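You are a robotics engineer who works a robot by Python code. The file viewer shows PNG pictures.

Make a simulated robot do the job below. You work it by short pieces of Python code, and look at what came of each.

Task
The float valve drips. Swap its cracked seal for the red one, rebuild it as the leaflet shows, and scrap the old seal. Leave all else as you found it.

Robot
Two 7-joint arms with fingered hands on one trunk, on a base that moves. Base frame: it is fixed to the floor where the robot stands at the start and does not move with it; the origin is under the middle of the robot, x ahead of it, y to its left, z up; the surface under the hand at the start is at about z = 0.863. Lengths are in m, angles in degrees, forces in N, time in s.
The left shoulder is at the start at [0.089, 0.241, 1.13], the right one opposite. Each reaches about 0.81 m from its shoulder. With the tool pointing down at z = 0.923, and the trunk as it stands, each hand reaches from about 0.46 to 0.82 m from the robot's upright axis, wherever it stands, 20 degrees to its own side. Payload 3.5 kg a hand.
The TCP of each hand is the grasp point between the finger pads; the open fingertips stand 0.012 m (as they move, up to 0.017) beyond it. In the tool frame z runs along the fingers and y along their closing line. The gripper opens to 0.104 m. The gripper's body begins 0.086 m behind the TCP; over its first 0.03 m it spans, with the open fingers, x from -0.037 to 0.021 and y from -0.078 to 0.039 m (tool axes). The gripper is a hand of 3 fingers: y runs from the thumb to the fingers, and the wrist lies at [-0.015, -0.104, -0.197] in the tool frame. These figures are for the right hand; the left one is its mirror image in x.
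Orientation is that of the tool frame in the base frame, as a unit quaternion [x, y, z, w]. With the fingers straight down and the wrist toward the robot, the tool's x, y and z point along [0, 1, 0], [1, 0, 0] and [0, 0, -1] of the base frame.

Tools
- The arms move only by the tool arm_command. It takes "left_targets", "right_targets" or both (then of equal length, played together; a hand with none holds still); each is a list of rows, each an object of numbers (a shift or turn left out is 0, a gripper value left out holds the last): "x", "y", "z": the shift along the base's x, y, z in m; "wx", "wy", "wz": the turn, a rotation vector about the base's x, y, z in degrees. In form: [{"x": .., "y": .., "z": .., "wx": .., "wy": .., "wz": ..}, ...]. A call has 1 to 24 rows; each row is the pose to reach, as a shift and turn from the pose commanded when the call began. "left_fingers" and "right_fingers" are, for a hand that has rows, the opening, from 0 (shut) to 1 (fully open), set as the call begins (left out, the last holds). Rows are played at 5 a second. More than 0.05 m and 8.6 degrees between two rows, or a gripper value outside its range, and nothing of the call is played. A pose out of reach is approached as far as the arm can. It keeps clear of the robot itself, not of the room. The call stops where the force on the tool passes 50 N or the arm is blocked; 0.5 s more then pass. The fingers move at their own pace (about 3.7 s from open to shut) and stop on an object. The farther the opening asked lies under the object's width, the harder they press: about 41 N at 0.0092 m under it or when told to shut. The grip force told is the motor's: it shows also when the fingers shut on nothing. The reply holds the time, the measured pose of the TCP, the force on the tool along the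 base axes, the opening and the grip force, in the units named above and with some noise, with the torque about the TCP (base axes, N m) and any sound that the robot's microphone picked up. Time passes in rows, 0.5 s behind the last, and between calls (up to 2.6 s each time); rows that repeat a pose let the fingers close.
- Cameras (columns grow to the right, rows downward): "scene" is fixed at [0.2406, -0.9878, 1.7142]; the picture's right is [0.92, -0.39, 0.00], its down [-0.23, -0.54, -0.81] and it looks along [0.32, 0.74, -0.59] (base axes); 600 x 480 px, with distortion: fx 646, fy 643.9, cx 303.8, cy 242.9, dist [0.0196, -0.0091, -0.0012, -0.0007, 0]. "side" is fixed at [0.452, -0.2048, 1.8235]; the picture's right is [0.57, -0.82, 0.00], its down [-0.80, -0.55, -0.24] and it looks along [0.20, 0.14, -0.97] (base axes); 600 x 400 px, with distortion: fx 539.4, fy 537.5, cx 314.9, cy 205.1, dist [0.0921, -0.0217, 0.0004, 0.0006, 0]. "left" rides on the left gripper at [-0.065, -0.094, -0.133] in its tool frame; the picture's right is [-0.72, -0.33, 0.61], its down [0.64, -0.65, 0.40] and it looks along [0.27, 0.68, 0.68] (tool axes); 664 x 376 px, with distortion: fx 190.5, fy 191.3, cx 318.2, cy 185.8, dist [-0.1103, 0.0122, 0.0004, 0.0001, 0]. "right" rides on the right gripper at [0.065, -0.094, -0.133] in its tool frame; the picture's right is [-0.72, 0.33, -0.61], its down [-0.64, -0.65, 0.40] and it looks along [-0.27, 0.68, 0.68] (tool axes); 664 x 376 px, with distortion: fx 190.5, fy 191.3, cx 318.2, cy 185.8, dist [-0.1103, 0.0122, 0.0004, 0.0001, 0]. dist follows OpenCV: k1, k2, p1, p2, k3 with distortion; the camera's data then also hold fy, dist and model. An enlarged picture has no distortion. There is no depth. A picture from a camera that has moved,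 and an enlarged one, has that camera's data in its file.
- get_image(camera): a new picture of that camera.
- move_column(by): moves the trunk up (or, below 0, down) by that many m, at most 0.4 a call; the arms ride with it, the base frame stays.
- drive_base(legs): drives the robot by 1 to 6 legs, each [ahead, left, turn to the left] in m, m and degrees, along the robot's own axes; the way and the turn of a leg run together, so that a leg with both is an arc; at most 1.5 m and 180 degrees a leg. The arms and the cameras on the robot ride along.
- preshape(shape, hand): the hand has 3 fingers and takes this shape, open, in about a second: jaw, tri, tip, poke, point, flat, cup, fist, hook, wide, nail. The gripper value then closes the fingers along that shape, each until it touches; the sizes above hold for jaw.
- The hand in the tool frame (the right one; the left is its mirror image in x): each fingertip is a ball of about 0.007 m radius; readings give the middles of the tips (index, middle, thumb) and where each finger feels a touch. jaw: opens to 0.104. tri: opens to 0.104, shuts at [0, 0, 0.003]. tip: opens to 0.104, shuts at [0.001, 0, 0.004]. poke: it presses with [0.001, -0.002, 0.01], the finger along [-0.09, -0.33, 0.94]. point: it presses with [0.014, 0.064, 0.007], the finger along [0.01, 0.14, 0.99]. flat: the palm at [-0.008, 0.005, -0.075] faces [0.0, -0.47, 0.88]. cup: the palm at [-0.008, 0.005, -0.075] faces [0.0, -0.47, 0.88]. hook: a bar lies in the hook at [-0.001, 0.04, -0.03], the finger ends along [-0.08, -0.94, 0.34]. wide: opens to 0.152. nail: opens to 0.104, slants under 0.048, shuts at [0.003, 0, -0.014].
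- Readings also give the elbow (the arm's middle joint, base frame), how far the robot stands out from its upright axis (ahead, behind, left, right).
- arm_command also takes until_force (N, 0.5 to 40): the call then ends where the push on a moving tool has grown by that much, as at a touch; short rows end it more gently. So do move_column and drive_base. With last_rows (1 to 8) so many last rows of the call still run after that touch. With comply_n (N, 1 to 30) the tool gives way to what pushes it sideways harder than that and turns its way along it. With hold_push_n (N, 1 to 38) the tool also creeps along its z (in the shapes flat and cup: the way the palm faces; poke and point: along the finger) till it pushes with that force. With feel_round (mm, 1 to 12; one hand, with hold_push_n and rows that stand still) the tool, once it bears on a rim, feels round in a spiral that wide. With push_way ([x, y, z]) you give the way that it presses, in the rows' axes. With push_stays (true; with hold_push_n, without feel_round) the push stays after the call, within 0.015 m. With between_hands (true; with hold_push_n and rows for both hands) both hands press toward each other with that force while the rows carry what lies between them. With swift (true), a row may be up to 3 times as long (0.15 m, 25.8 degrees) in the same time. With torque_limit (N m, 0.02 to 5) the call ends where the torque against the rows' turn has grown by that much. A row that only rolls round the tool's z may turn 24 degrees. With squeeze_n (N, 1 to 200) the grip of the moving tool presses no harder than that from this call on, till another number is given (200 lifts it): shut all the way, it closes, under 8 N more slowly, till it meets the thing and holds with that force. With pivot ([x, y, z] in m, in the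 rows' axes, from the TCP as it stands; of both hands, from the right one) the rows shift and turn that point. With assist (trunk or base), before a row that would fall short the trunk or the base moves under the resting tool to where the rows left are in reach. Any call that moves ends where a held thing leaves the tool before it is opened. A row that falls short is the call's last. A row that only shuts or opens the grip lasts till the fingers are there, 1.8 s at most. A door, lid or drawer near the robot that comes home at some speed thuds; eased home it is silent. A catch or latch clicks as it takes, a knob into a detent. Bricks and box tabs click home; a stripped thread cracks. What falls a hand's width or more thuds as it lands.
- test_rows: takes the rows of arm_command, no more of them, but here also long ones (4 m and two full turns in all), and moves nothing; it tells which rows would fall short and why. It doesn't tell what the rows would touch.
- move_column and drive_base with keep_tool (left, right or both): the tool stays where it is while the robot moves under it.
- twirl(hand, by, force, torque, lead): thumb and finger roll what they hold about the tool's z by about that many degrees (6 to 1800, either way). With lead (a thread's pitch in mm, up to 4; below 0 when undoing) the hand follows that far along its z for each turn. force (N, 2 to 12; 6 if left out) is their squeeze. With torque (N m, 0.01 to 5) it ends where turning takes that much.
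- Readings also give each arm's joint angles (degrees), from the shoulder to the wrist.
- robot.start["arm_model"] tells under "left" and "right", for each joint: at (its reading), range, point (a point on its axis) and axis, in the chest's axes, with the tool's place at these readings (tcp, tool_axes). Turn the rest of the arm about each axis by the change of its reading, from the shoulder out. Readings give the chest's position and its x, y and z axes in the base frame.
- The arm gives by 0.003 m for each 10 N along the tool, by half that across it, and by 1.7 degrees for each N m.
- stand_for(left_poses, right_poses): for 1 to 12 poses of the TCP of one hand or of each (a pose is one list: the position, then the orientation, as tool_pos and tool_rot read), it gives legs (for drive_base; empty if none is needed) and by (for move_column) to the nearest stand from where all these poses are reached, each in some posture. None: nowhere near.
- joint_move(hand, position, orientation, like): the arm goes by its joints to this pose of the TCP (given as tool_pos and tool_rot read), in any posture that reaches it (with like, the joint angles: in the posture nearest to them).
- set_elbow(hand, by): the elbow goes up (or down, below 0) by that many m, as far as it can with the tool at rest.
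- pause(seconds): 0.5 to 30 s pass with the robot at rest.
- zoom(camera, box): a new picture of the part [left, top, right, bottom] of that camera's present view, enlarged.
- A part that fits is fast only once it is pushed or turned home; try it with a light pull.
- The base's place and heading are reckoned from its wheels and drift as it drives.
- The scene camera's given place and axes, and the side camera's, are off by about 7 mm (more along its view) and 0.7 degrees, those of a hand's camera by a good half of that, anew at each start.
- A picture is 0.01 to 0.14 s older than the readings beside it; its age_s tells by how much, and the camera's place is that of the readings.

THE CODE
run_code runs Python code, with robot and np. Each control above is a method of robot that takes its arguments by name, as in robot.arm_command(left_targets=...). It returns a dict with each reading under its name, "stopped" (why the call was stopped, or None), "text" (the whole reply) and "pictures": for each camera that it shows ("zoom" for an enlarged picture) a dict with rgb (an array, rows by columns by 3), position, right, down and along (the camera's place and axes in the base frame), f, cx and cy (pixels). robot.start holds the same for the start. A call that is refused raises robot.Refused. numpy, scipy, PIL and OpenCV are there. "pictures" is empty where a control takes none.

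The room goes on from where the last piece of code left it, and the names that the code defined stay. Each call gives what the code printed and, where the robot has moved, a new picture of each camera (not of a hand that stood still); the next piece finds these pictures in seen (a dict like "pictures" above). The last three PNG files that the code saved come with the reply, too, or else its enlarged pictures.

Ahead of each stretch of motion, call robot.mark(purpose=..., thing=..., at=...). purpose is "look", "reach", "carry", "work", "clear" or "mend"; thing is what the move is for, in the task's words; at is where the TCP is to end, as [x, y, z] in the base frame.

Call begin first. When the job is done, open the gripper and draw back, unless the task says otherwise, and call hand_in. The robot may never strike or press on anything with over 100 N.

Request:
begin()

```text
The code runs in /workdir/runs/start0.
time_s: 0.0
left_tool_pos: [0.4788, 0.1118, 1.1141]
left_tool_rot: [0.707, 0.707, 0.0, 0.0]
left_ft_force: [-0.9, 0.3, -0.6]
left_ft_torque: [0.01, 0.04, -0.02]
left_opening: 0.1035
left_finger_force: 0.0
left_shape: jaw
left_fingertips: [[-0.006, 0.0584, 0.003], [0.0119, 0.0589, 0.0039], [0.0003, -0.0584, 0.002]]
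left_joint angles: [105.2, 28.8, -56.7, 115.8, 69.1, -115.2, 73.8]
left_elbow: [0.3596, 0.3649, 1.1666]
right_tool_pos: [0.4895, -0.2573, 1.1196]
right_tool_rot: [0.707, 0.707, 0.0, 0.0]
right_ft_force: [-0.4, -0.9, 0.2]
right_ft_torque: [-0.01, 0.02, -0.01]
right_opening: 0.1035
right_finger_force: 0.1
right_shape: jaw
right_fingertips: [[0.0059, 0.0582, 0.0038], [-0.0112, 0.0592, 0.004], [-0.0001, -0.0588, 0.0022]]
right_joint angles: [93.7, 49.2, -39.4, 117.4, -109.5, 113.7, -128.6]
right_elbow: [0.3022, -0.4583, 1.122]
trunk travel left (down, up): [-0.228, 0.526]
robot x, y, heading: [-0.001, -0.001, -0.1]
stands out: [0.565, 0.24, 0.436, 0.534]
chest position: [0.0689, -0.0002, 1.1343]
chest axes: [[0.9813, 0.0, -0.1925], [0.0, 1.0, 0.0], [0.1925, 0.0, 0.9813]]
at 0 s; pictures: scene, right, left, side
```

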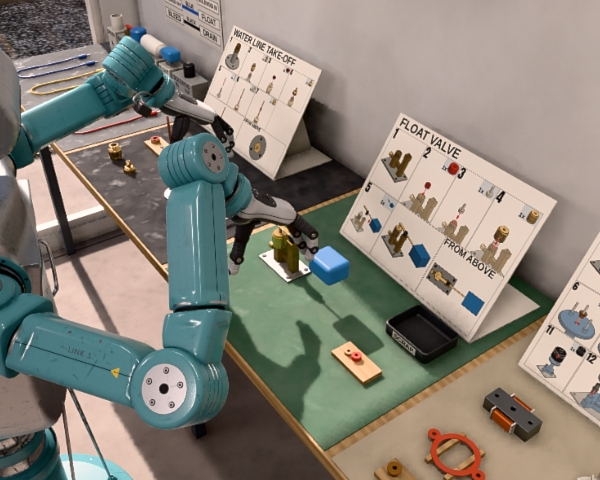

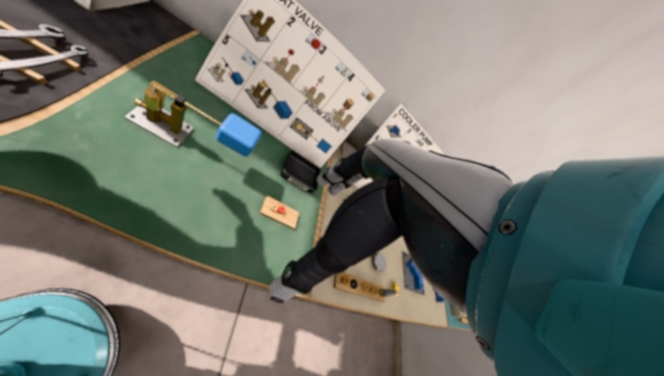

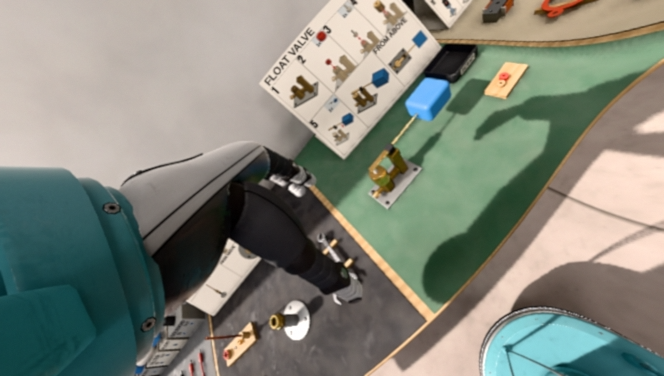

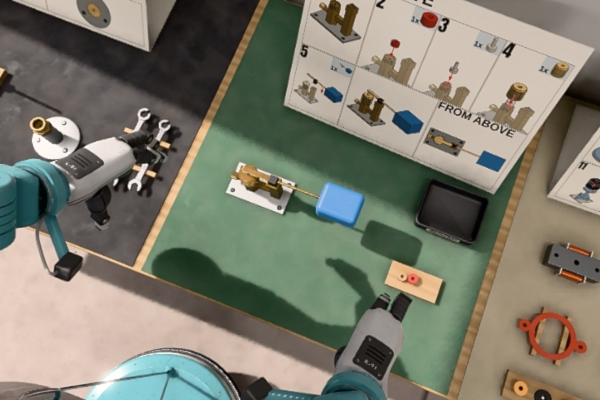

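```python
from PIL import Image
def sv(p,name):
    Image.fromarray(p['rgb'].astype('uint8')).save(name)
Z={}
def zm(cam,box,name):
    r=robot.zoom(camera=cam,box=box)
    p=r['pictures']['zoom']; Z[name]=p; sv(p,name+'.png'); return p
p=zm('scene',[335,105,565,345],'leaf')
print(p['rgb'].shape,{k:v for k,v in p.items() if k!='rgb'})
zm('side',[280,0,600,200],'leaf2')
zm('scene',[245,210,355,300],'valve')
print(robot.start.keys())
```

```text
(479, 600, 3) {'position': array([ 0.2406, -0.9878,  1.7142]), 'right': array([ 0.9201, -0.3916,  0.    ]), 'down': array([-0.2311, -0.543 , -0.8073]), 'along': array([ 0.3161,  0.7428, -0.5902]), 'f': 1285.7, 'cx': 9.6, 'cy': 274.7, 'age_s': 0.107}
dict_keys(['stopped', 'text', 'time_s', 'left_tool_pos', 'left_tool_rot', 'left_ft_force', 'left_ft_torque', 'left_opening', 'left_finger_force', 'left_shape', 'left_fingertips', 'left_joint angles', 'left_elbow', 'right_tool_pos', 'right_tool_rot', 'right_ft_force', 'right_ft_torque', 'right_opening', 'right_finger_force', 'right_shape', 'right_fingertips', 'right_joint angles', 'right_elbow', 'trunk travel left (down, up)', 'robot x, y, heading', 'stands out', 'chest position', 'chest axes', 'pictures', 'arm_model'])
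at 0 s; pictures: leaf.png, leaf2.png, valve.png
```

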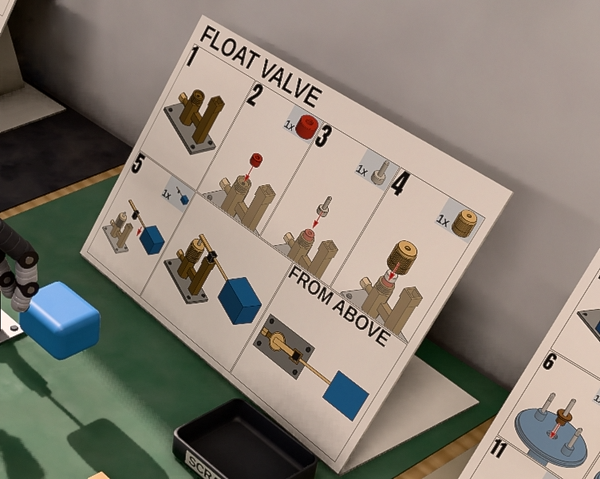

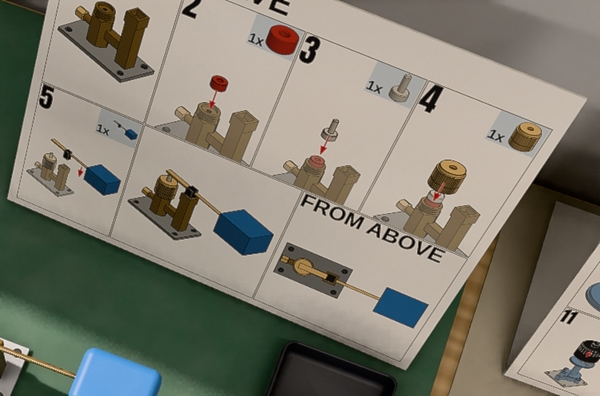

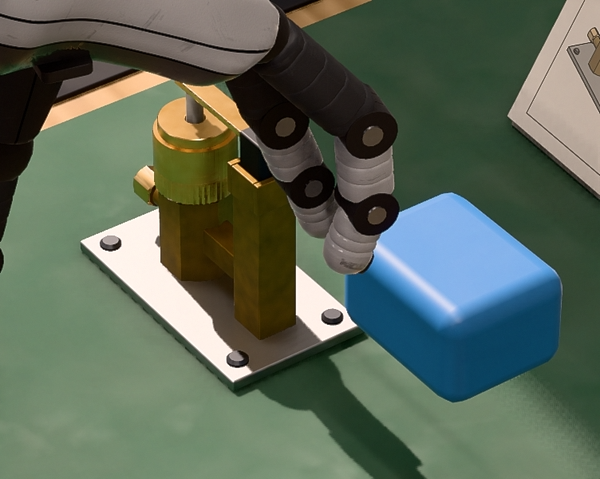

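```python
zm('side',[285,45,375,115],'l5')
zm('side',[340,70,430,140],'l6')
zm('side',[415,110,515,180],'l7')
```

```text
at 0 s; pictures: l5.png, l6.png, l7.png
```

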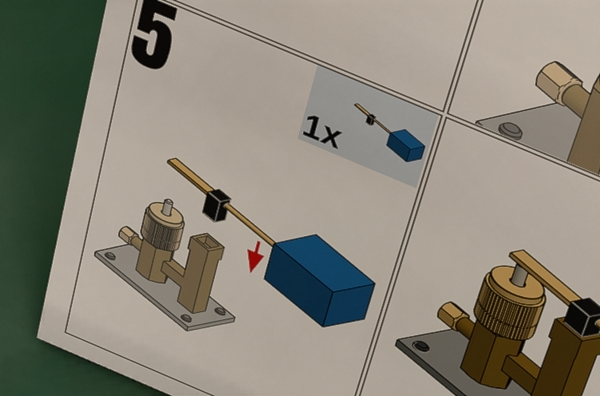

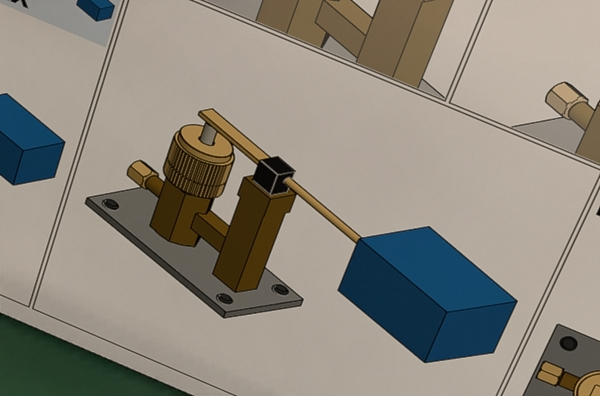

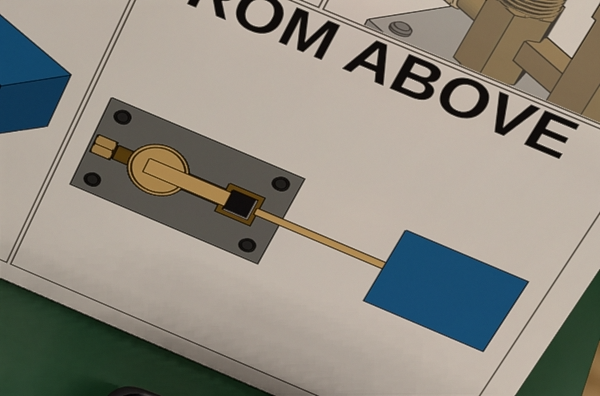

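```python
zm('side',[300,0,400,66],'l1')
zm('side',[355,5,475,90],'l2')
zm('side',[430,25,580,130],'l3')
```

```text
at 0 s; pictures: l1.png, l2.png, l3.png
```

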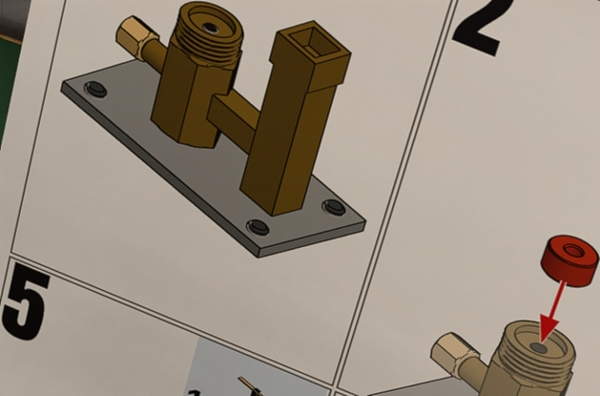

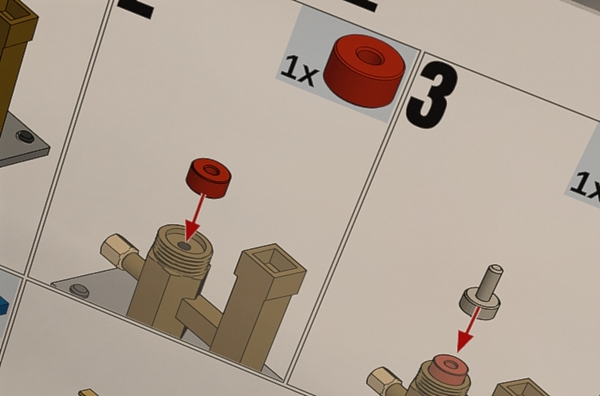

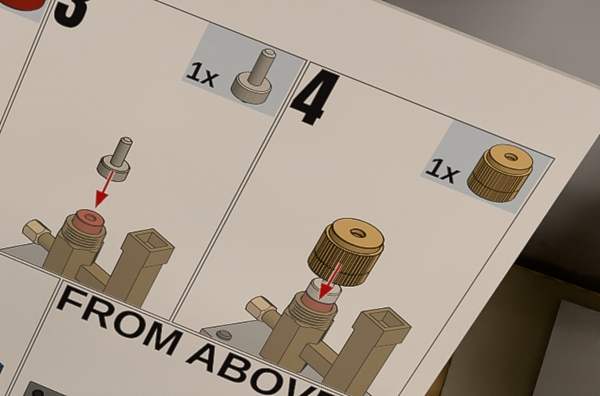

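```python
zm('side',[218,150,318,217],'s_valve')
zm('side',[370,248,460,308],'s_seal')
zm('scene',[315,325,400,393],'c_seal')
```

```text
at 0 s; pictures: s_valve.png, s_seal.png, c_seal.png
```

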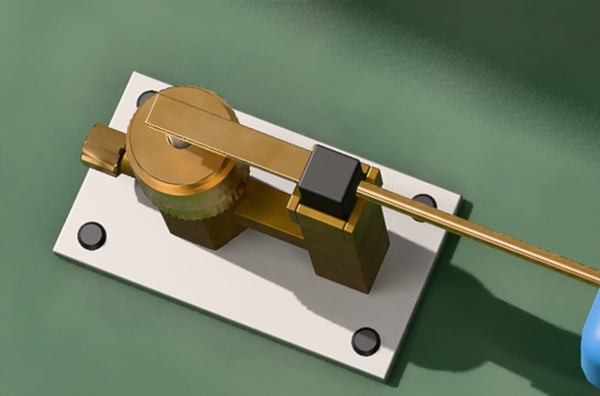

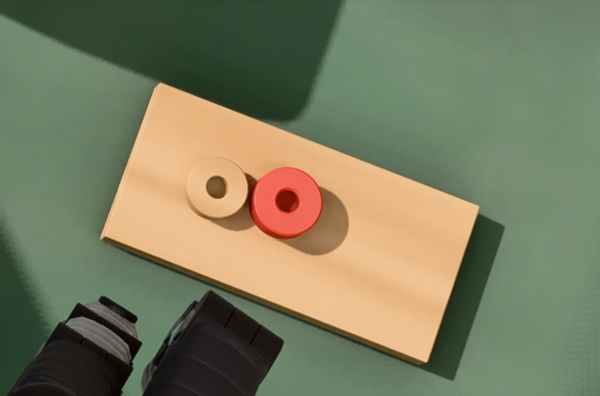

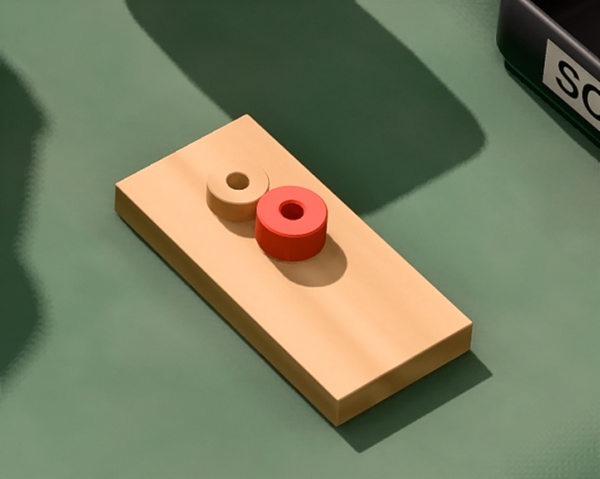

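```python
import cv2
from scipy.spatial.transform import Rotation as R
def ray(p,u,v):
    d=p['along']+p['right']*(u-p['cx'])/p['f']+p['down']*(v-p['cy'])/p.get('fy',p['f'])
    if 'dist' in p:
        K=np.array([[p['f'],0,p['cx']],[0,p.get('fy',p['f']),p['cy']],[0,0,1]])
        x,y=cv2.undistortPointsIter(np.array([[[u,v]]],float),K,np.array(p['dist'],float),None,None,(3,100,1e-9))[0,0]
        d=p['along']+p['right']*x+p['down']*y
    return np.array(p['position'],float),d/np.linalg.norm(d)
def tri(obs):
    A=np.zeros((3,3));b=np.zeros(3);rs=[]
    for p,u,v in obs:
        if isinstance(p,str): p=Z[p]
        o,d=ray(p,u,v);M=np.eye(3)-np.outer(d,d);A+=M;b+=M@o;rs.append((o,M))
    x=np.linalg.solve(A,b)
    return x,[round(float(np.linalg.norm(M@(x-o)))*1000,1) for o,M in rs]
def onz(p,u,v,z):
    if isinstance(p,str): p=Z[p]
    o,d=ray(p,u,v);return o+d*(z-o[2])/d[2]
def proj(p,X):
    if isinstance(p,str): p=Z[p]
    d=np.array(X)-p['position'];z=d@p['along'];x=d@p['right']/z;y=d@p['down']/z
    if 'dist' in p:
        k1,k2,p1,p2,k3=p['dist'];r2=x*x+y*y;s=1+k1*r2+k2*r2*r2
        x,y=x*s+2*p1*x*y+p2*(r2+2*x*x),y*s+p1*(r2+2*y*y)+2*p2*x*y
    return np.array([p['cx']+p['f']*x,p['cy']+p.get('fy',p['f'])*y])
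np.set_printoptions(precision=4,suppress=True)
print('red',tri([('s_seal',287,200),('c_seal',292,209)]))
print('ring',tri([('s_seal',216,186),('c_seal',237,180)]))
for a,b in [((160,83),(247,114)),((479,206),(472,322)),((428,362),(338,401)),((102,237),(116,185))]:
    print('board',tri([('s_seal',*a),('c_seal',*b)]))
for a,b in [((91,235),(110,242)),((366,341),(237,357)),((424,205),(332,315))]:
    print('screw',tri([('s_valve',*a),('valve',*b)]))
for a,b in [((53,251),(80,242)),((386,377),(235,383))]:
    print('plate',tri([('s_valve',*a),('valve',*b)]))
zm('right',[110,65,270,165],'r_valve')
zm('left',[345,130,445,215],'l_valve')
zm('side',[300,160,500,294],'s_tray')
```

```text
red (array([ 0.6377, -0.2849,  0.882 ]), [2.6, 2.6])
ring (array([ 0.6308, -0.2677,  0.8789]), [2.7, 2.7])
board (array([ 0.6471, -0.2409,  0.8713]), [2.8, 2.8])
board (array([ 0.6667, -0.3285,  0.8723]), [1.8, 1.8])
board (array([ 0.624 , -0.3388,  0.8732]), [2.0, 2.0])
board (array([ 0.6041, -0.2507,  0.8716]), [3.5, 3.5])
screw (array([0.5924, 0.0721, 0.8657]), [5.5, 5.5])
screw (array([ 0.6128, -0.0185,  0.8665]), [4.7, 4.7])
screw (array([ 0.6587, -0.0073,  0.865 ]), [4.1, 4.1])
plate (array([0.5818, 0.0793, 0.8639]), [5.6, 5.6])
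plate (array([ 0.6075, -0.0297,  0.8637]), [4.6, 4.6])
at 0 s; pictures: r_valve.png, l_valve.png, s_tray.png
```

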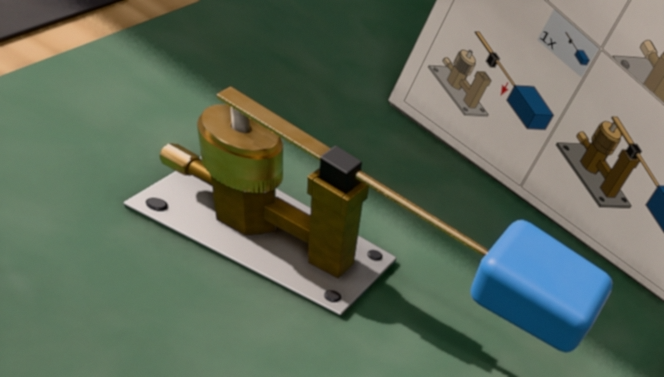

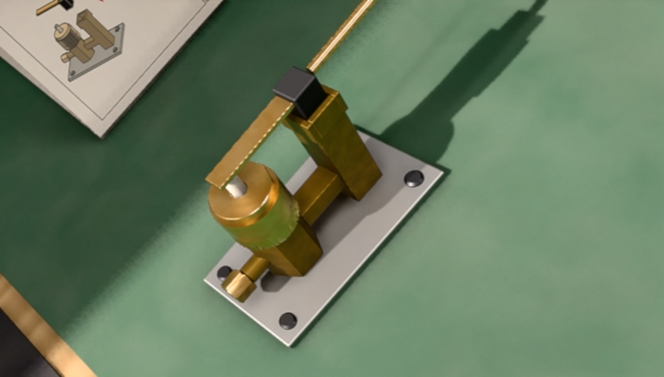

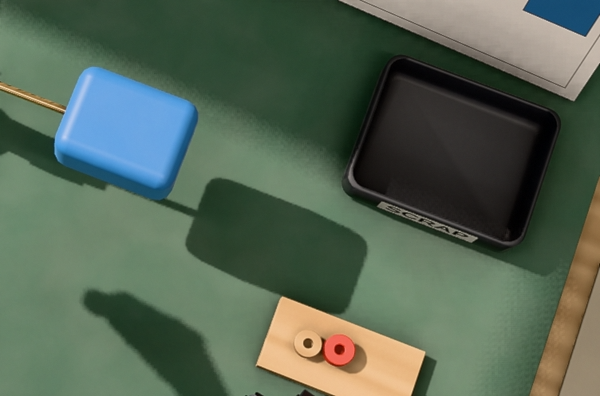

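```python
zm('right',[110,75,221,150],'r_v2')
zm('right',[240,140,351,235],'r_seal')
zm('left',[415,35,540,105],'l_seal')
for k in ['r_v2','r_seal','l_seal','l_valve','s_valve','valve']:
    print(k,{a:b for a,b in Z[k].items() if a!='rgb'})
print({a:b for a,b in robot.start['pictures']['right'].items() if a!='rgb'})
print(robot.start['arm_model'])
```

```text
r_v2 {'position': array([ 0.3948, -0.1926,  1.2511]), 'right': array([ 0.3277, -0.7195,  0.6123]), 'down': array([-0.6521, -0.6411, -0.4045]), 'along': array([ 0.6836, -0.2667, -0.6793]), 'f': 717.6, 'cx': 1007.4, 'cy': 515.5, 'age_s': 0.036}
r_seal {'position': array([ 0.3948, -0.1926,  1.2511]), 'right': array([ 0.3277, -0.7195,  0.6123]), 'down': array([-0.6521, -0.6411, -0.4045]), 'along': array([ 0.6836, -0.2667, -0.6793]), 'f': 738.5, 'cx': 423.2, 'cy': 181.7, 'age_s': 0.036}
l_seal {'position': array([0.3849, 0.0451, 1.2464]), 'right': array([-0.3259, -0.7182, -0.6147]), 'down': array([-0.6522,  0.6416, -0.4037]), 'along': array([ 0.6844,  0.2693, -0.6776]), 'f': 644.0, 'cx': -329.5, 'cy': 663.5, 'age_s': 0.036}
l_valve {'position': array([0.3849, 0.0451, 1.2464]), 'right': array([-0.3259, -0.7182, -0.6147]), 'down': array([-0.6522,  0.6416, -0.4037]), 'along': array([ 0.6844,  0.2693, -0.6776]), 'f': 797.4, 'cx': -7.2, 'cy': 248.2, 'age_s': 0.036}
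s_valve {'position': array([ 0.452 , -0.2048,  1.8235]), 'right': array([ 0.5701, -0.8216,  0.    ]), 'down': array([-0.7968, -0.5529, -0.2436]), 'along': array([ 0.2001,  0.1389, -0.9699]), 'f': 3177.4, 'cx': 575.4, 'cy': 325.4, 'age_s': 0.105}
valve {'position': array([ 0.2406, -0.9878,  1.7142]), 'right': array([ 0.9201, -0.3916,  0.    ]), 'down': array([-0.2311, -0.543 , -0.8073]), 'along': array([ 0.3161,  0.7428, -0.5902]), 'f': 3424.2, 'cx': 320.0, 'cy': 174.9, 'age_s': 0.107}
{'position': array([ 0.3948, -0.1926,  1.2511]), 'right': array([ 0.3277, -0.7195,  0.6123]), 'down': array([-0.6521, -0.6411, -0.4045]), 'along': array([ 0.6836, -0.2667, -0.6793]), 'f': 190.5, 'cx': 318.2, 'cy': 185.8, 'fy': 191.3, 'dist': array([-0.1103,  0.0122,  0.0004,  0.0001,  0.    ]), 'model': 'radial', 'age_s': 0.036}
{'left': {'at': [105.22, 28.83, -56.71, 115.82, 69.13, -115.17, 73.83], 'range': [[-66.0, 170.0], [-23.0, 147.0], [-147.0, 147.0], [2.0, 144.0], [-164.0, 164.0], [-115.0, 115.0], [-172.0, 172.0]], 'point': [[0.02, 0.1735, 0.0], [0.02, 0.2405, 0.0], [0.0965, 0.2841, 0.0208], [0.282, 0.3649, 0.0876], [0.2937, 0.2908, 0.1436], [0.2658, 0.1262, 0.2329], [0.3067, 0.1262, 0.1961]], 'axis': [[0.0, -1.0, 0.0], [-0.2626, 0.0, 0.9649], [-0.8453, -0.4822, -0.23], [0.4748, -0.4808, -0.7371], [0.1477, 0.8692, -0.4718], [-0.6415, -0.2789, -0.7146], [-0.7441, -0.0002, 0.668]], 'slides': [False, False, False, False, False, False, False], 'tcp': [0.4062, 0.1111, 0.0594], 'tool_axes': [[-0.0004, 1.0, -0.0002], [0.9813, 0.0004, 0.1923], [0.1923, -0.0001, -0.9813]]}, 'right': {'at': [93.72, 49.21, -39.38, 117.36, -109.53, 113.73, -128.56], 'range': [[-66.0, 170.0], [-23.0, 147.0], [-147.0, 147.0], [2.0, 144.0], [-164.0, 164.0], [-115.0, 115.0], [-172.0, 172.0]], 'point': [[0.02, -0.1735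, 0.0], [0.02, -0.2405, 0.0], [0.079, -0.309, 0.0038], [0.2289, -0.457, 0.0358], [0.2585, -0.407, 0.1093], [0.2739, -0.2715, 0.2405], [0.3149, -0.2715, 0.2038]], 'axis': [[0.0, -1.0, 0.0], [0.0649, 0.0, -0.9979], [0.6519, -0.7572, 0.0424], [-0.6252, -0.5049, 0.5951], [0.0815, 0.7161, 0.6932], [-0.5226, 0.623, -0.5821], [0.7441, 0.0001, -0.668]], 'slides': [False, False, False, False, False, False, False], 'tcp': [0.4143, -0.2564, 0.067], 'tool_axes': [[-0.0003, 1.0, -0.0002], [0.9813, 0.0004, 0.1923], [0.1923, -0.0002, -0.9813]]}}
at 0 s; pictures: r_v2.png, r_seal.png, l_seal.png
```

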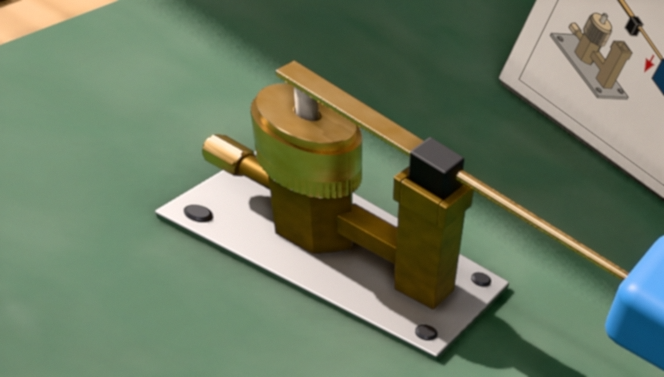

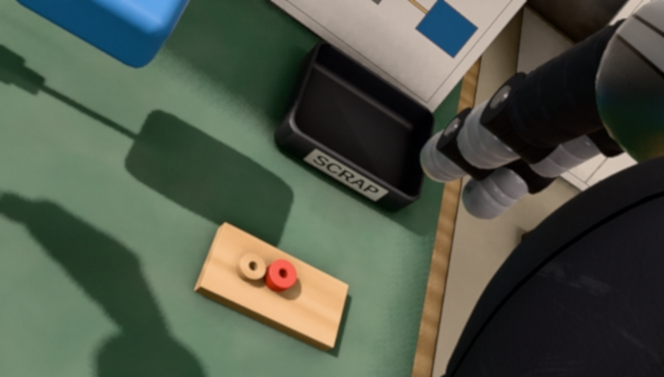

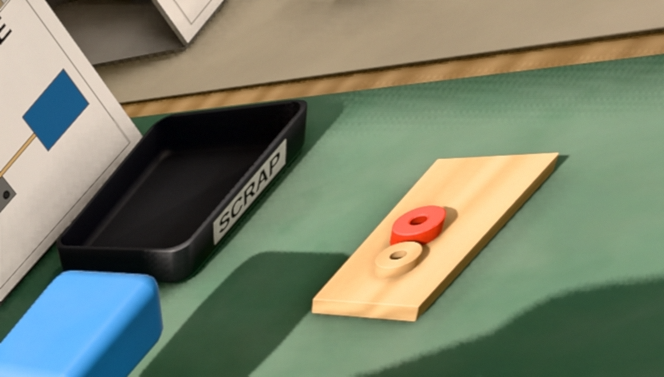

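```python
from scipy.optimize import least_squares
CAM={'s_seal':'side','s_valve':'side','s_tray':'side','c_seal':'scene','valve':'scene','r_valve':'right','r_v2':'right','r_seal':'right','l_valve':'left','l_seal':'left','leaf':'scene','leaf2':'side'}
def zm(cam,box,name,save=True):
    r=robot.zoom(camera=cam,box=[int(round(b)) for b in box])
    p=r['pictures']['zoom']; Z[name]=p; CAM[name]=cam
    if save: sv(p,name+'.png')
    return p
OBS=[]
def ob(pt,**kw):
    for k,v in kw.items(): OBS.append((pt,k,v[0],v[1]))
ob('red',s_seal=(287,200),c_seal=(292,209),r_seal=(282.5,272),l_seal=(419,219.5))
ob('ring',s_seal=(216,186),c_seal=(237,180),r_seal=(252.5,265),l_seal=(398,255))
ob('b1',s_seal=(160,83),c_seal=(247,114),r_seal=(224,222),l_seal=(313,299))
ob('b2',s_seal=(479,206),c_seal=(472,322),r_seal=(349,284),l_seal=(439,158))
ob('b3',s_seal=(428,362),c_seal=(338,401),r_seal=(333,347),l_seal=(559,152))
ob('b4',s_seal=(102,237),c_seal=(116,185),r_seal=(198,286),l_seal=(417,307))
ob('sc1',s_valve=(91,235),valve=(110,242),r_v2=(198,212),l_valve=(288,320))
ob('sc2',s_valve=(366,341),valve=(237,357),r_v2=(426,331),l_valve=(413.5,177.5))
ob('sc3',s_valve=(424,205),valve=(332,315),r_v2=(481,278))
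ob('p1',s_valve=(53,251),valve=(80,242),r_v2=(156,211),l_valve=(290,346))
ob('p2',s_valve=(386,377),valve=(235,383),r_v2=(437,356),l_valve=(444,171))
ob('p3',s_valve=(461,195),r_v2=(509,284))
ob('p4',s_valve=(134,71),l_valve=(204,280))
ob('k1',s_valve=(299,186),r_v2=(410,152),l_valve=(295,100))
ob('k2',s_valve=(343,202),r_v2=(445,171),l_valve=(314,75))
ob('k3',s_valve=(360,159),r_v2=(465,156),l_valve=(292,66))
ob('k4',s_valve=(316,143),r_v2=(431,137),l_valve=(273,89))
ob('t1',s_valve=(146,122),r_v2=(276,71),l_valve=(220,187))
ob('t2',s_valve=(158,93),r_v2=(294,60),l_valve=(206,179))
COR={c:np.zeros(6) for c in ['side','scene','left','right']}
PT={}
KNOWN={}  # name:(xyz,sigma)
def corp(name,cor=None,extra=None):
    p=dict(Z[name]);c=(cor or COR)[CAM[name]]
    if extra is not None: c=c+extra
    M=np.array([p['right'],p['down'],p['along']]).T
    U,_,Vt=np.linalg.svd(M);M=U@Vt
    p['position']=p['position']+M@c[:3]
    M=M@R.from_rotvec(c[3:]).as_matrix()
    p['right'],p['down'],p['along']=M.T
    return p
def ba(verbose=True):
    cams=list(COR);pts=sorted(set(o[0] for o in OBS))
    for q in pts:
        if q not in PT:
            oo=[(corp(n),u,v) for a,n,u,v in OBS if a==q]
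            PT[q]=np.array(KNOWN[q][0],float) if q in KNOWN else tri(oo)[0]
    x0=np.concatenate([COR[c] for c in cams]+[PT[q] for q in pts])
    names=sorted(set(o[1] for o in OBS))
    def f(x):
        cor={c:x[6*i:6*i+6] for i,c in enumerate(cams)};P={q:x[24+3*i:27+3*i] for i,q in enumerate(pts)}
        pp={n:corp(n,cor) for n in names}
        r=[(proj(pp[n],P[a])-[u,v])/1.5 for a,n,u,v in OBS]
        for c in cams:
            s=np.array([.004,.004,.007,.007,.007,.007]) if c in('side','scene') else np.array([.0023,.0023,.003,.004,.004,.004])
            r.append(cor[c]/s)
        for q,(X,s) in KNOWN.items():
            if q in P: r.append((P[q]-X)/s)
        return np.concatenate(r)
    s=least_squares(f,x0,x_scale=0.001)
    for i,c in enumerate(cams): COR[c]=s.x[6*i:6*i+6]
    cov=np.linalg.inv(s.jac.T@s.jac);sd=np.sqrt(np.diag(cov))
    for i,q in enumerate(pts):
        PT[q]=s.x[24+3*i:27+3*i]
        if verbose: print(q,PT[q],(sd[24+3*i:27+3*i]*1000).round(1))
    for c in cams: print(c,(COR[c][:3]*1000).round(1),np.degrees(COR[c][3:]).round(2))
    e=s.fun[:2*len(OBS)].reshape(-1,2)*1.5
    print('rms',np.sqrt((e**2).mean()),[(o[0],o[1],ee.round(1)) for o,ee in zip(OBS,e) if np.abs(ee).max()>2.5])
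ba()
def tips(r,h):
    return np.array(r[h+'_tool_pos'])+R.from_quat(r[h+'_tool_rot']).apply(r[h+'_fingertips'])
for h in ['left','right']:
    T=tips(robot.start,h)
    for c in ['side','scene',h]:
        print(h,c,[proj(robot.start['pictures'][c],t).round(0) for t in T])
```

```text
b1 [ 0.642  -0.2398  0.8718] [2.6 2.2 3.4]
b2 [ 0.6618 -0.3269  0.8725] [2.7 2.4 3.3]
b3 [ 0.6196 -0.3369  0.8721] [2.5 2.4 3.3]
b4 [ 0.5995 -0.2493  0.8712] [2.5 2.2 3.3]
k1 [0.6182 0.0041 0.9592] [2.7 2.  3.3]
k2 [ 0.6213 -0.0087  0.9601] [2.7 2.  3.2]
k3 [ 0.6343 -0.0056  0.9597] [2.7 2.  3.2]
k4 [0.6311 0.0071 0.9594] [2.7 2.  3.3]
p1 [0.576  0.0774 0.8664] [2.7 2.4 4.3]
p2 [ 0.6016 -0.0308  0.8659] [2.7 2.  3.8]
p3 [ 0.6628 -0.0161  0.864 ] [3.1 2.2 4.5]
p4 [0.6374 0.0917 0.8661] [3.1 2.5 4.7]
red [ 0.6327 -0.2835  0.8822] [2.6 2.3 3.3]
ring [ 0.6259 -0.2665  0.8791] [2.6 2.2 3.3]
sc1 [0.5865 0.0701 0.8684] [2.8 2.4 4.2]
sc2 [ 0.607  -0.0194  0.8687] [2.7 2.1 3.9]
sc3 [ 0.6523 -0.0089  0.8681] [2.9 2.2 4. ]
t1 [0.6095 0.0514 0.9567] [2.7 2.1 3.4]
t2 [0.6184 0.0536 0.957 ] [2.7 2.2 3.4]
side [1.6 0.8 9.4] [-0.08 -0.07  0.26]
scene [-1.8 -0.8 -5.7] [-0.06 -0.34 -0.21]
left [0.2 0.8 0.5] [-0.11  0.02 -0.21]
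right [ 0.9 -1.  -0.4] [0.02 0.02 0.26]
rms 0.5232694137672711 []
left side [array([165., 157.]), array([156., 150.]), array([106., 223.])]
left scene [array([224., 153.]), array([222., 150.]), array([164., 163.])]
left left [array([309., 181.]), array([299., 191.]), array([350., 288.])]
right side [array([387., 299.]), array([399., 306.]), array([340., 381.])]
right scene [array([300., 251.]), array([305., 257.]), array([229., 271.])]
right right [array([327., 179.]), array([338., 189.]), array([286., 286.])]
at 0 s; pictures: none, as the robot has not moved
```

```python
def T(**kw): return tri([(corp(k),*v) for k,v in kw.items()])
def Oz(n,u,v,z): return onz(corp(n),u,v,z)
u=PT['p2']-PT['p1'];u[2]=0;u/=np.linalg.norm(u);w=np.array([-u[1],u[0],0]);print(u,w,np.degrees(np.arctan2(w[1],w[0])))
K0=np.mean([PT[k] for k in['k1','k2','k3','k4']],0);print(K0)
def loc(X): d=X-K0;return np.array([d@u,d@w,X[2]])
print('socket near-right top',loc(T(s_valve=(351,232),r_v2=(444,199),l_valve=(340,93))[0]))
print('socket near-left top',loc(T(s_valve=(289,208),r_v2=(393,176),l_valve=(306,127),valve=(228,162))[0]))
x=T(s_valve=(179,136),r_v2=(307,114),l_valve=(237,191),valve=(195,119));print('cap top hole',x,loc(x[0]));zc=x[0][2]
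for px in [(126,140),(237,135),(183,85),(180,196)]: print('cap edge',loc(Oz('s_valve',*px,zc-0.002)))
for px in [(152,135),(238,135)]: print('cap edge',loc(Oz('valve',*px,zc-0.004)))
print('rod at block',loc(T(s_valve=(360,189),r_v2=(460,176))[0]))
x=T(s_tray=(65,109),r_v2=(627,276));print('rod at float',x,loc(x[0]))
zm('side',[300,172,390,232],'s_float')
zm('scene',[285,225,365,290],'c_float')
zm('right',[200,100,280,165],'r_float')
```

```text
[ 0.2303 -0.9731  0.    ] [0.9731 0.2303 0.    ] 13.313132253263126
[ 0.6262 -0.0008  0.9596]
socket near-right top [ 0.0093 -0.0111  0.9469]
socket near-left top [-0.0101 -0.0096  0.9437]
cap top hole (array([0.6159, 0.0468, 0.9375]), [0.9, 0.1, 0.8, 0.5]) [-0.0486  0.0009  0.9375]
cap edge [-0.0632 -0.0061  0.9355]
cap edge [-0.0338  0.0068  0.9355]
cap edge [-0.0543  0.0152  0.9355]
cap edge [-0.042  -0.0161  0.9355]
cap edge [-0.0537 -0.0157  0.9335]
cap edge [-0.0338  0.0117  0.9335]
rod at block [ 0.0091 -0.0003  0.9554]
rod at float (array([ 0.6451, -0.0802,  0.956 ]), [0.2, 0.2]) [0.0816 0.0001 0.956 ]
at 0 s; pictures: s_float.png, c_float.png, r_float.png
```

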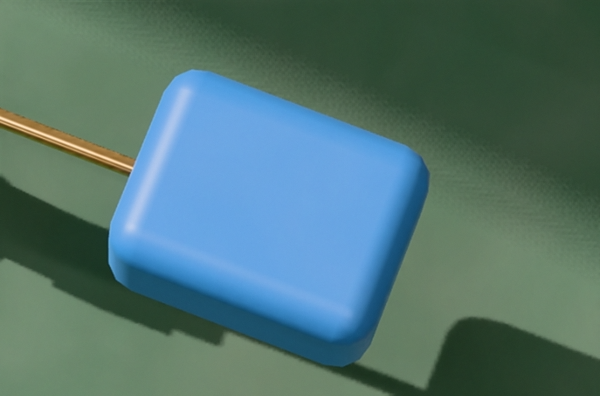

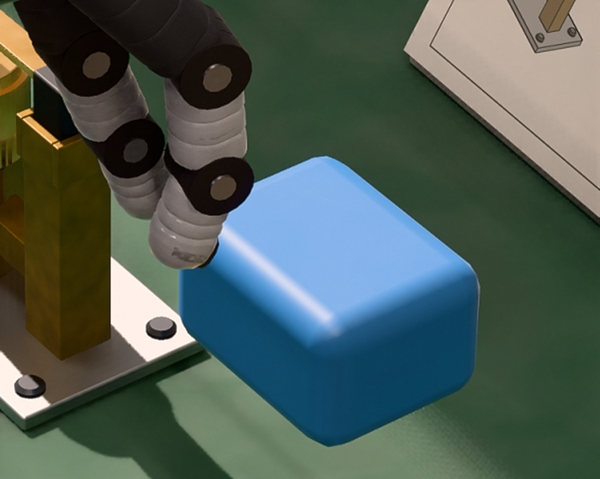

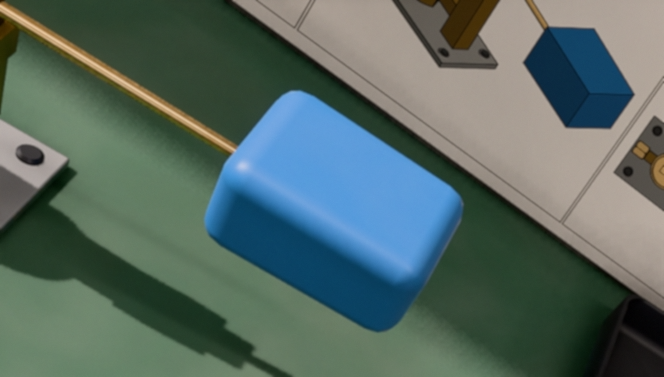

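```python
LAST=robot.start
R0=R.from_matrix(np.array([[0,1,0],[1,0,0],[0,0,-1.]]).T)
def ori(yaw,tilt=0):
    return R.from_euler('z',yaw,degrees=True)*R.from_euler('y',-tilt,degrees=True)*R0
def pos(h): return np.array(LAST[h+'_tool_pos'],float)
def rot(h): return R.from_quat(LAST[h+'_tool_rot'])
CMD={h:[pos(h),rot(h)] for h in['left','right']}
def show(r,hs):
    print('t',r.get('time_s'),'stopped:',r['stopped'])
    for h in hs:
        e=(R.from_quat(r[h+'_tool_rot'])*R0.inv()).as_euler('xyz',degrees=True)
        print(' ',h,r[h+'_tool_pos'],'rpy',e.round(1),'F',r[h+'_ft_force'],'T',r[h+'_ft_torque'],'open',r[h+'_opening'],'grip',r[h+'_finger_force'],'\n   tips',r[h+'_fingertips'],'q',r[h+'_joint angles'])
    std=set(robot.start.keys())
    for k in r:
        if k not in std: print('  ',k,':',r[k])
    for l in r['text'].split('\n'):
        if l.split(':')[0] not in r: print('  >',l)
def mkrows(h,wps,Rt=None,speed=0.15,n=None,wspeed=32,blend=0.03,rspan=(0,1)):
    p0,r0=CMD[h]
    P=[p0]+[np.array(x,float) for x in wps]
    # round the corners
    Q=[P[0]]
    for i in range(1,len(P)-1):
        a,b,c=P[i-1:i+2];la=np.linalg.norm(b-a);lc=np.linalg.norm(c-b)
        d=min(blend,la/2,lc/2)
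        if d<1e-5: Q.append(b);continue
        A=b+(a-b)/la*d;C=b+(c-b)/lc*d
        Q+=[(1-t)**2*A+2*t*(1-t)*b+t*t*C for t in np.linspace(0,1,9)]
    Q.append(P[-1]);Q=np.array(Q)
    s=np.r_[0,np.cumsum(np.linalg.norm(np.diff(Q,axis=0),axis=1)+1e-9)];L=s[-1]
    rv=np.degrees((Rt*r0.inv()).as_rotvec()) if Rt is not None else np.zeros(3)
    if n is None: n=int(np.clip(np.ceil(max(L/speed,np.linalg.norm(rv)/wspeed/(rspan[1]-rspan[0]))*5*1.3),2,24))
    tt=np.linspace(0,1,401);v=np.minimum(1,np.minimum(tt,1-tt)/0.23);S=np.cumsum(v);S/=S[-1]
    rows=[]
    for k in range(1,n+1):
        f=np.interp(k/n,tt,S);p=np.array([np.interp(f*L,s,Q[:,j]) for j in range(3)])-p0
        g=np.clip((f-rspan[0])/(rspan[1]-rspan[0]),0,1);a=rv*g
        rows.append(dict(x=float(p[0]),y=float(p[1]),z=float(p[2]),wx=float(a[0]),wy=float(a[1]),wz=float(a[2])))
    return rows
def play(rows,fingers=None,quiet=False,**kw):
    global LAST
    a={h+'_targets':r for h,r in rows.items()}
    for h,f in (fingers or {}).items():
        if f is not None: a[h+'_fingers']=float(np.clip(f/0.104,0,1))
    r=robot.arm_command(**a,**kw);LAST=r
    for h,rr in rows.items():
        e=rr[-1]
        if r['stopped'] or any(k in kw for k in['hold_push_n','comply_n','pivot']): CMD[h]=[pos(h),rot(h)]
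        else: CMD[h]=[CMD[h][0]+[e.get(k,0) for k in'xyz'],R.from_rotvec([e.get(k,0) for k in['wx','wy','wz']],degrees=True)*CMD[h][1]]
    if not quiet: show(r,list(rows))
    return r
def go(h,wps,Rt=None,f=None,speed=0.15,n=None,blend=0.03,rspan=(0,1),wspeed=32,**kw):
    return play({h:mkrows(h,wps,Rt,speed,n,wspeed,blend,rspan)},{h:f},**kw)
def test(h,poses):
    p0,r0=CMD[h];rows=[]
    for p,Rt in poses:
        d=np.array(p)-p0;a=np.degrees((Rt*r0.inv()).as_rotvec())
        rows.append(dict(zip(['x','y','z','wx','wy','wz'],map(float,np.r_[d,a]))))
    print(robot.test_rows(**{h+'_targets':rows})['text'])
YAW=13.3
V=K0-0.048*u
TR=Oz('s_tray',452,150,0.887);print('tray',TR,[Oz('s_tray',*q,0.887) for q in[(393,52),(563,112),(520,248),(342,185)]])
test('left',[([.627,-.004,.99],ori(YAW)),([.627,-.004,.955],ori(YAW)),([.627,-.004,1.02],ori(YAW)),([.56,.31,1.02],ori(YAW))])
test('right',[([V[0],V[1],.99],ori(YAW)),([V[0],V[1],.92],ori(YAW)),([V[0],V[1],.93],ori(YAW-50)),([V[0],V[1],.93],ori(YAW+55)),([V[0],V[1],.93],ori(YAW+100)),([.633,-.283,.88],ori(20)),([TR[0]-.01,TR[1],.90],ori(20))])
```

```text
tray [ 0.7708 -0.2757  0.887 ] [array([ 0.8031, -0.2144,  0.887 ]), array([ 0.8288, -0.3186,  0.887 ]), array([ 0.7425, -0.3394,  0.887 ]), array([ 0.7153, -0.2327,  0.887 ])]
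every row is in reach
left fingertips at the last pose, as now bent (base frame): [[0.618, 0.317, 1.017], [0.615, 0.334, 1.016], [0.503, 0.296, 1.018]]
right hand would fall short: row 3, 4, 5, 6, 7 (row 3: the arm would meet the other arm; short by 0.004 m and 21.0 degrees; the last pose is in reach with the trunk moved by -0.15 m; with assist the robot looks for a place from which the rows are in reach)
right fingertips at the last pose, as now bent (base frame): [[0.813, -0.249, 0.897], [0.819, -0.265, 0.896], [0.705, -0.295, 0.898]]
at 0 s; pictures: scene, side
```

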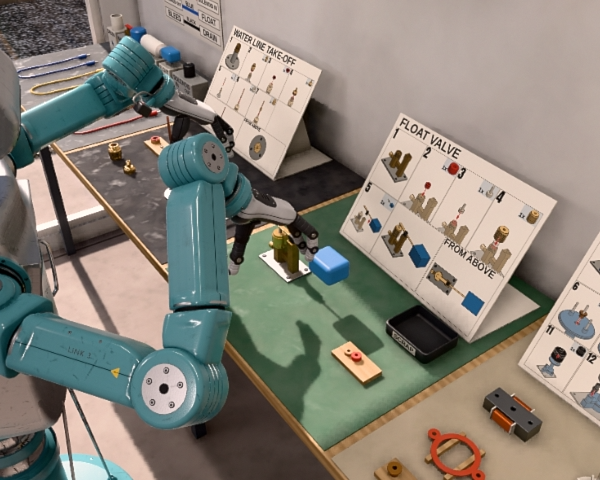

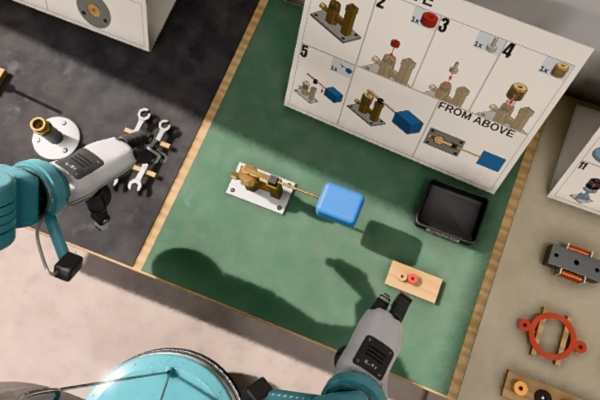

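```python
G=K0+0.003*u
robot.mark(purpose='reach',thing='float arm',at=[float(G[0]),float(G[1]),0.957])
r=go('left',[[G[0],G[1],1.04],[G[0],G[1],0.982]],ori(YAW),f=0.036,blend=0.04)
def zat(cam,X,name,half=None,save=True):
    p=robot.get_image(camera=cam)['pictures'][cam]
    c=proj(p,X);H,W=p['rgb'].shape[:2]
    hw=half or W/12;hh=hw*H/W
    cx=np.clip(c[0],hw,W-hw);cy=np.clip(c[1],hh,H-hh)
    return zm(cam,[cx-hw,cy-hh,cx+hw,cy+hh],name,save)
zat('left',K0+[0,0.01,-0.005],'l_h1',80)
zat('right',K0+[0,0,0.0],'r_h1')
zat('side',K0,'s_h1')
TL1=tips(r,'left');print(TL1)
```

```text
t 2.7 stopped: None
  left [0.6272, -0.0035, 0.9816] rpy [ 0.2 -0.  13.3] F [-0.2, 0.1, -1.3] T [0.02, -0.01, 0.02] open 0.0347 grip 0.0 
   tips [[-0.0064, 0.0262, 0.0033], [0.0109, 0.0245, 0.0033], [0.0002, -0.0248, 0.0035]] q [105.0, 3.7, -86.4, 71.2, 56.0, -88.7, 79.7]
   left joints allow a turn about the tool's z of : [100.0, -40.0]
[[ 0.6542 -0.0037  0.9783]
 [ 0.6485  0.0128  0.9783]
 [ 0.603  -0.009   0.9781]]
at 3 s; pictures: scene, left, side, l_h1.png, r_h1.png, s_h1.png
```

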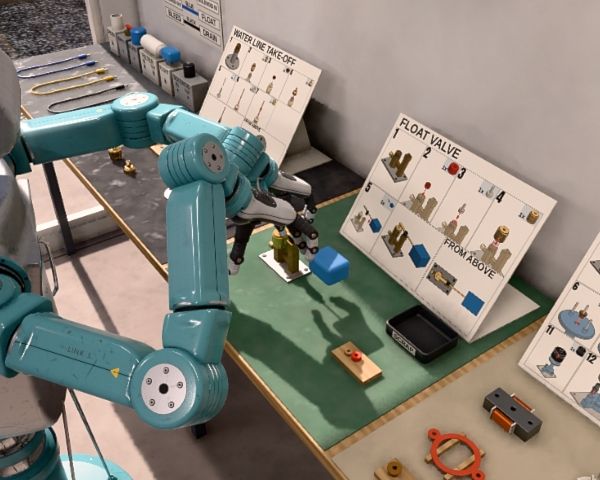

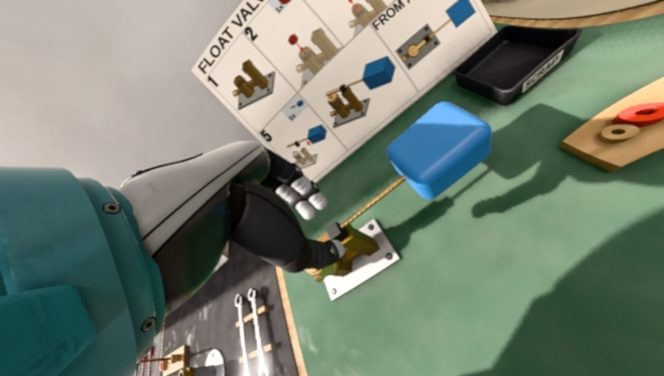

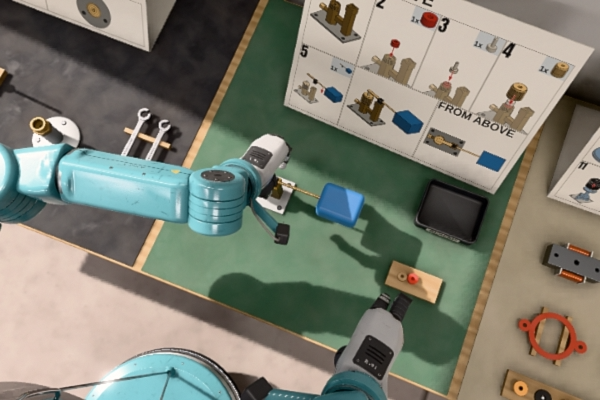

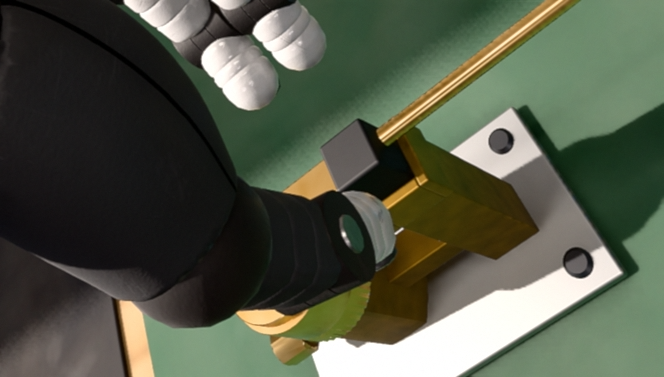

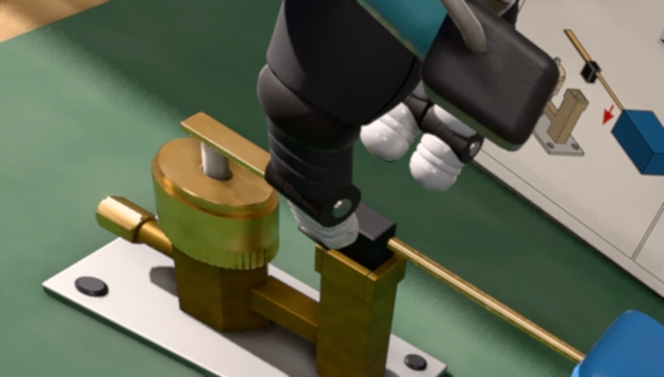

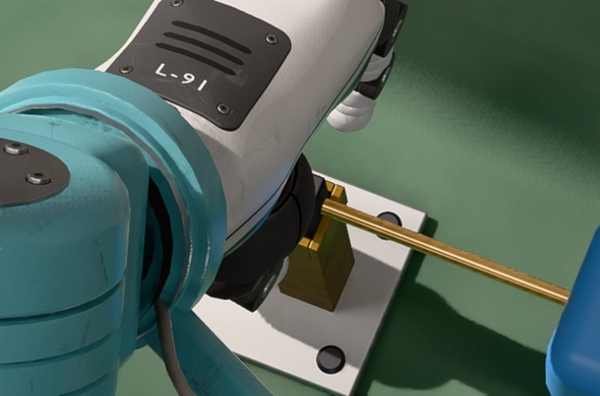

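```python
def ov(name,balls=(),pts=(),lines=(),out=None,crop=None,sc=2):
    p=corp(name);im=cv2.resize(Z[name]['rgb'].astype('uint8'),None,fx=sc,fy=sc,interpolation=cv2.INTER_CUBIC).copy()
    def q(X): return tuple(int(round(c)) for c in ((proj(p,X)+0.5)*sc-0.5)*16)
    for X in balls:
        d=X-p['position'];d/=np.linalg.norm(d);a=np.cross(d,[0,0,1]);a/=np.linalg.norm(a);b=np.cross(d,a)
        L=[X+0.007*(a*np.cos(t)+b*np.sin(t)) for t in np.linspace(0,2*np.pi,40)]
        cv2.polylines(im,[np.array([q(x) for x in L],np.int32)],False,(255,0,0),1,cv2.LINE_AA,4)
    for X in pts: cv2.circle(im,q(X),40,(255,0,255),1,cv2.LINE_AA,4)
    for L in lines: cv2.polylines(im,[np.array([q(x) for x in L],np.int32)],False,(0,255,255),1,cv2.LINE_AA,4)
    if crop: im=im[crop[1]*sc:crop[3]*sc,crop[0]*sc:crop[2]*sc]
    Image.fromarray(im).save(out or 'ov_'+name+'.png')
def circ(C,r,z=None,Rm=None):
    C=np.array([C[0],C[1],C[2] if z is None else z]);o=np.array([[r*np.cos(t),r*np.sin(t),0] for t in np.linspace(0,2*np.pi,60)])
    return C+(o if Rm is None else Rm.apply(o))
for n in['l_h1','r_h1','s_h1']: ov(n,TL1,PT.values(),[circ(V,.016,.9345),circ(V,.016,.9105)])
```

```text
at 3 s; pictures: ov_l_h1.png, ov_r_h1.png, ov_s_h1.png
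```

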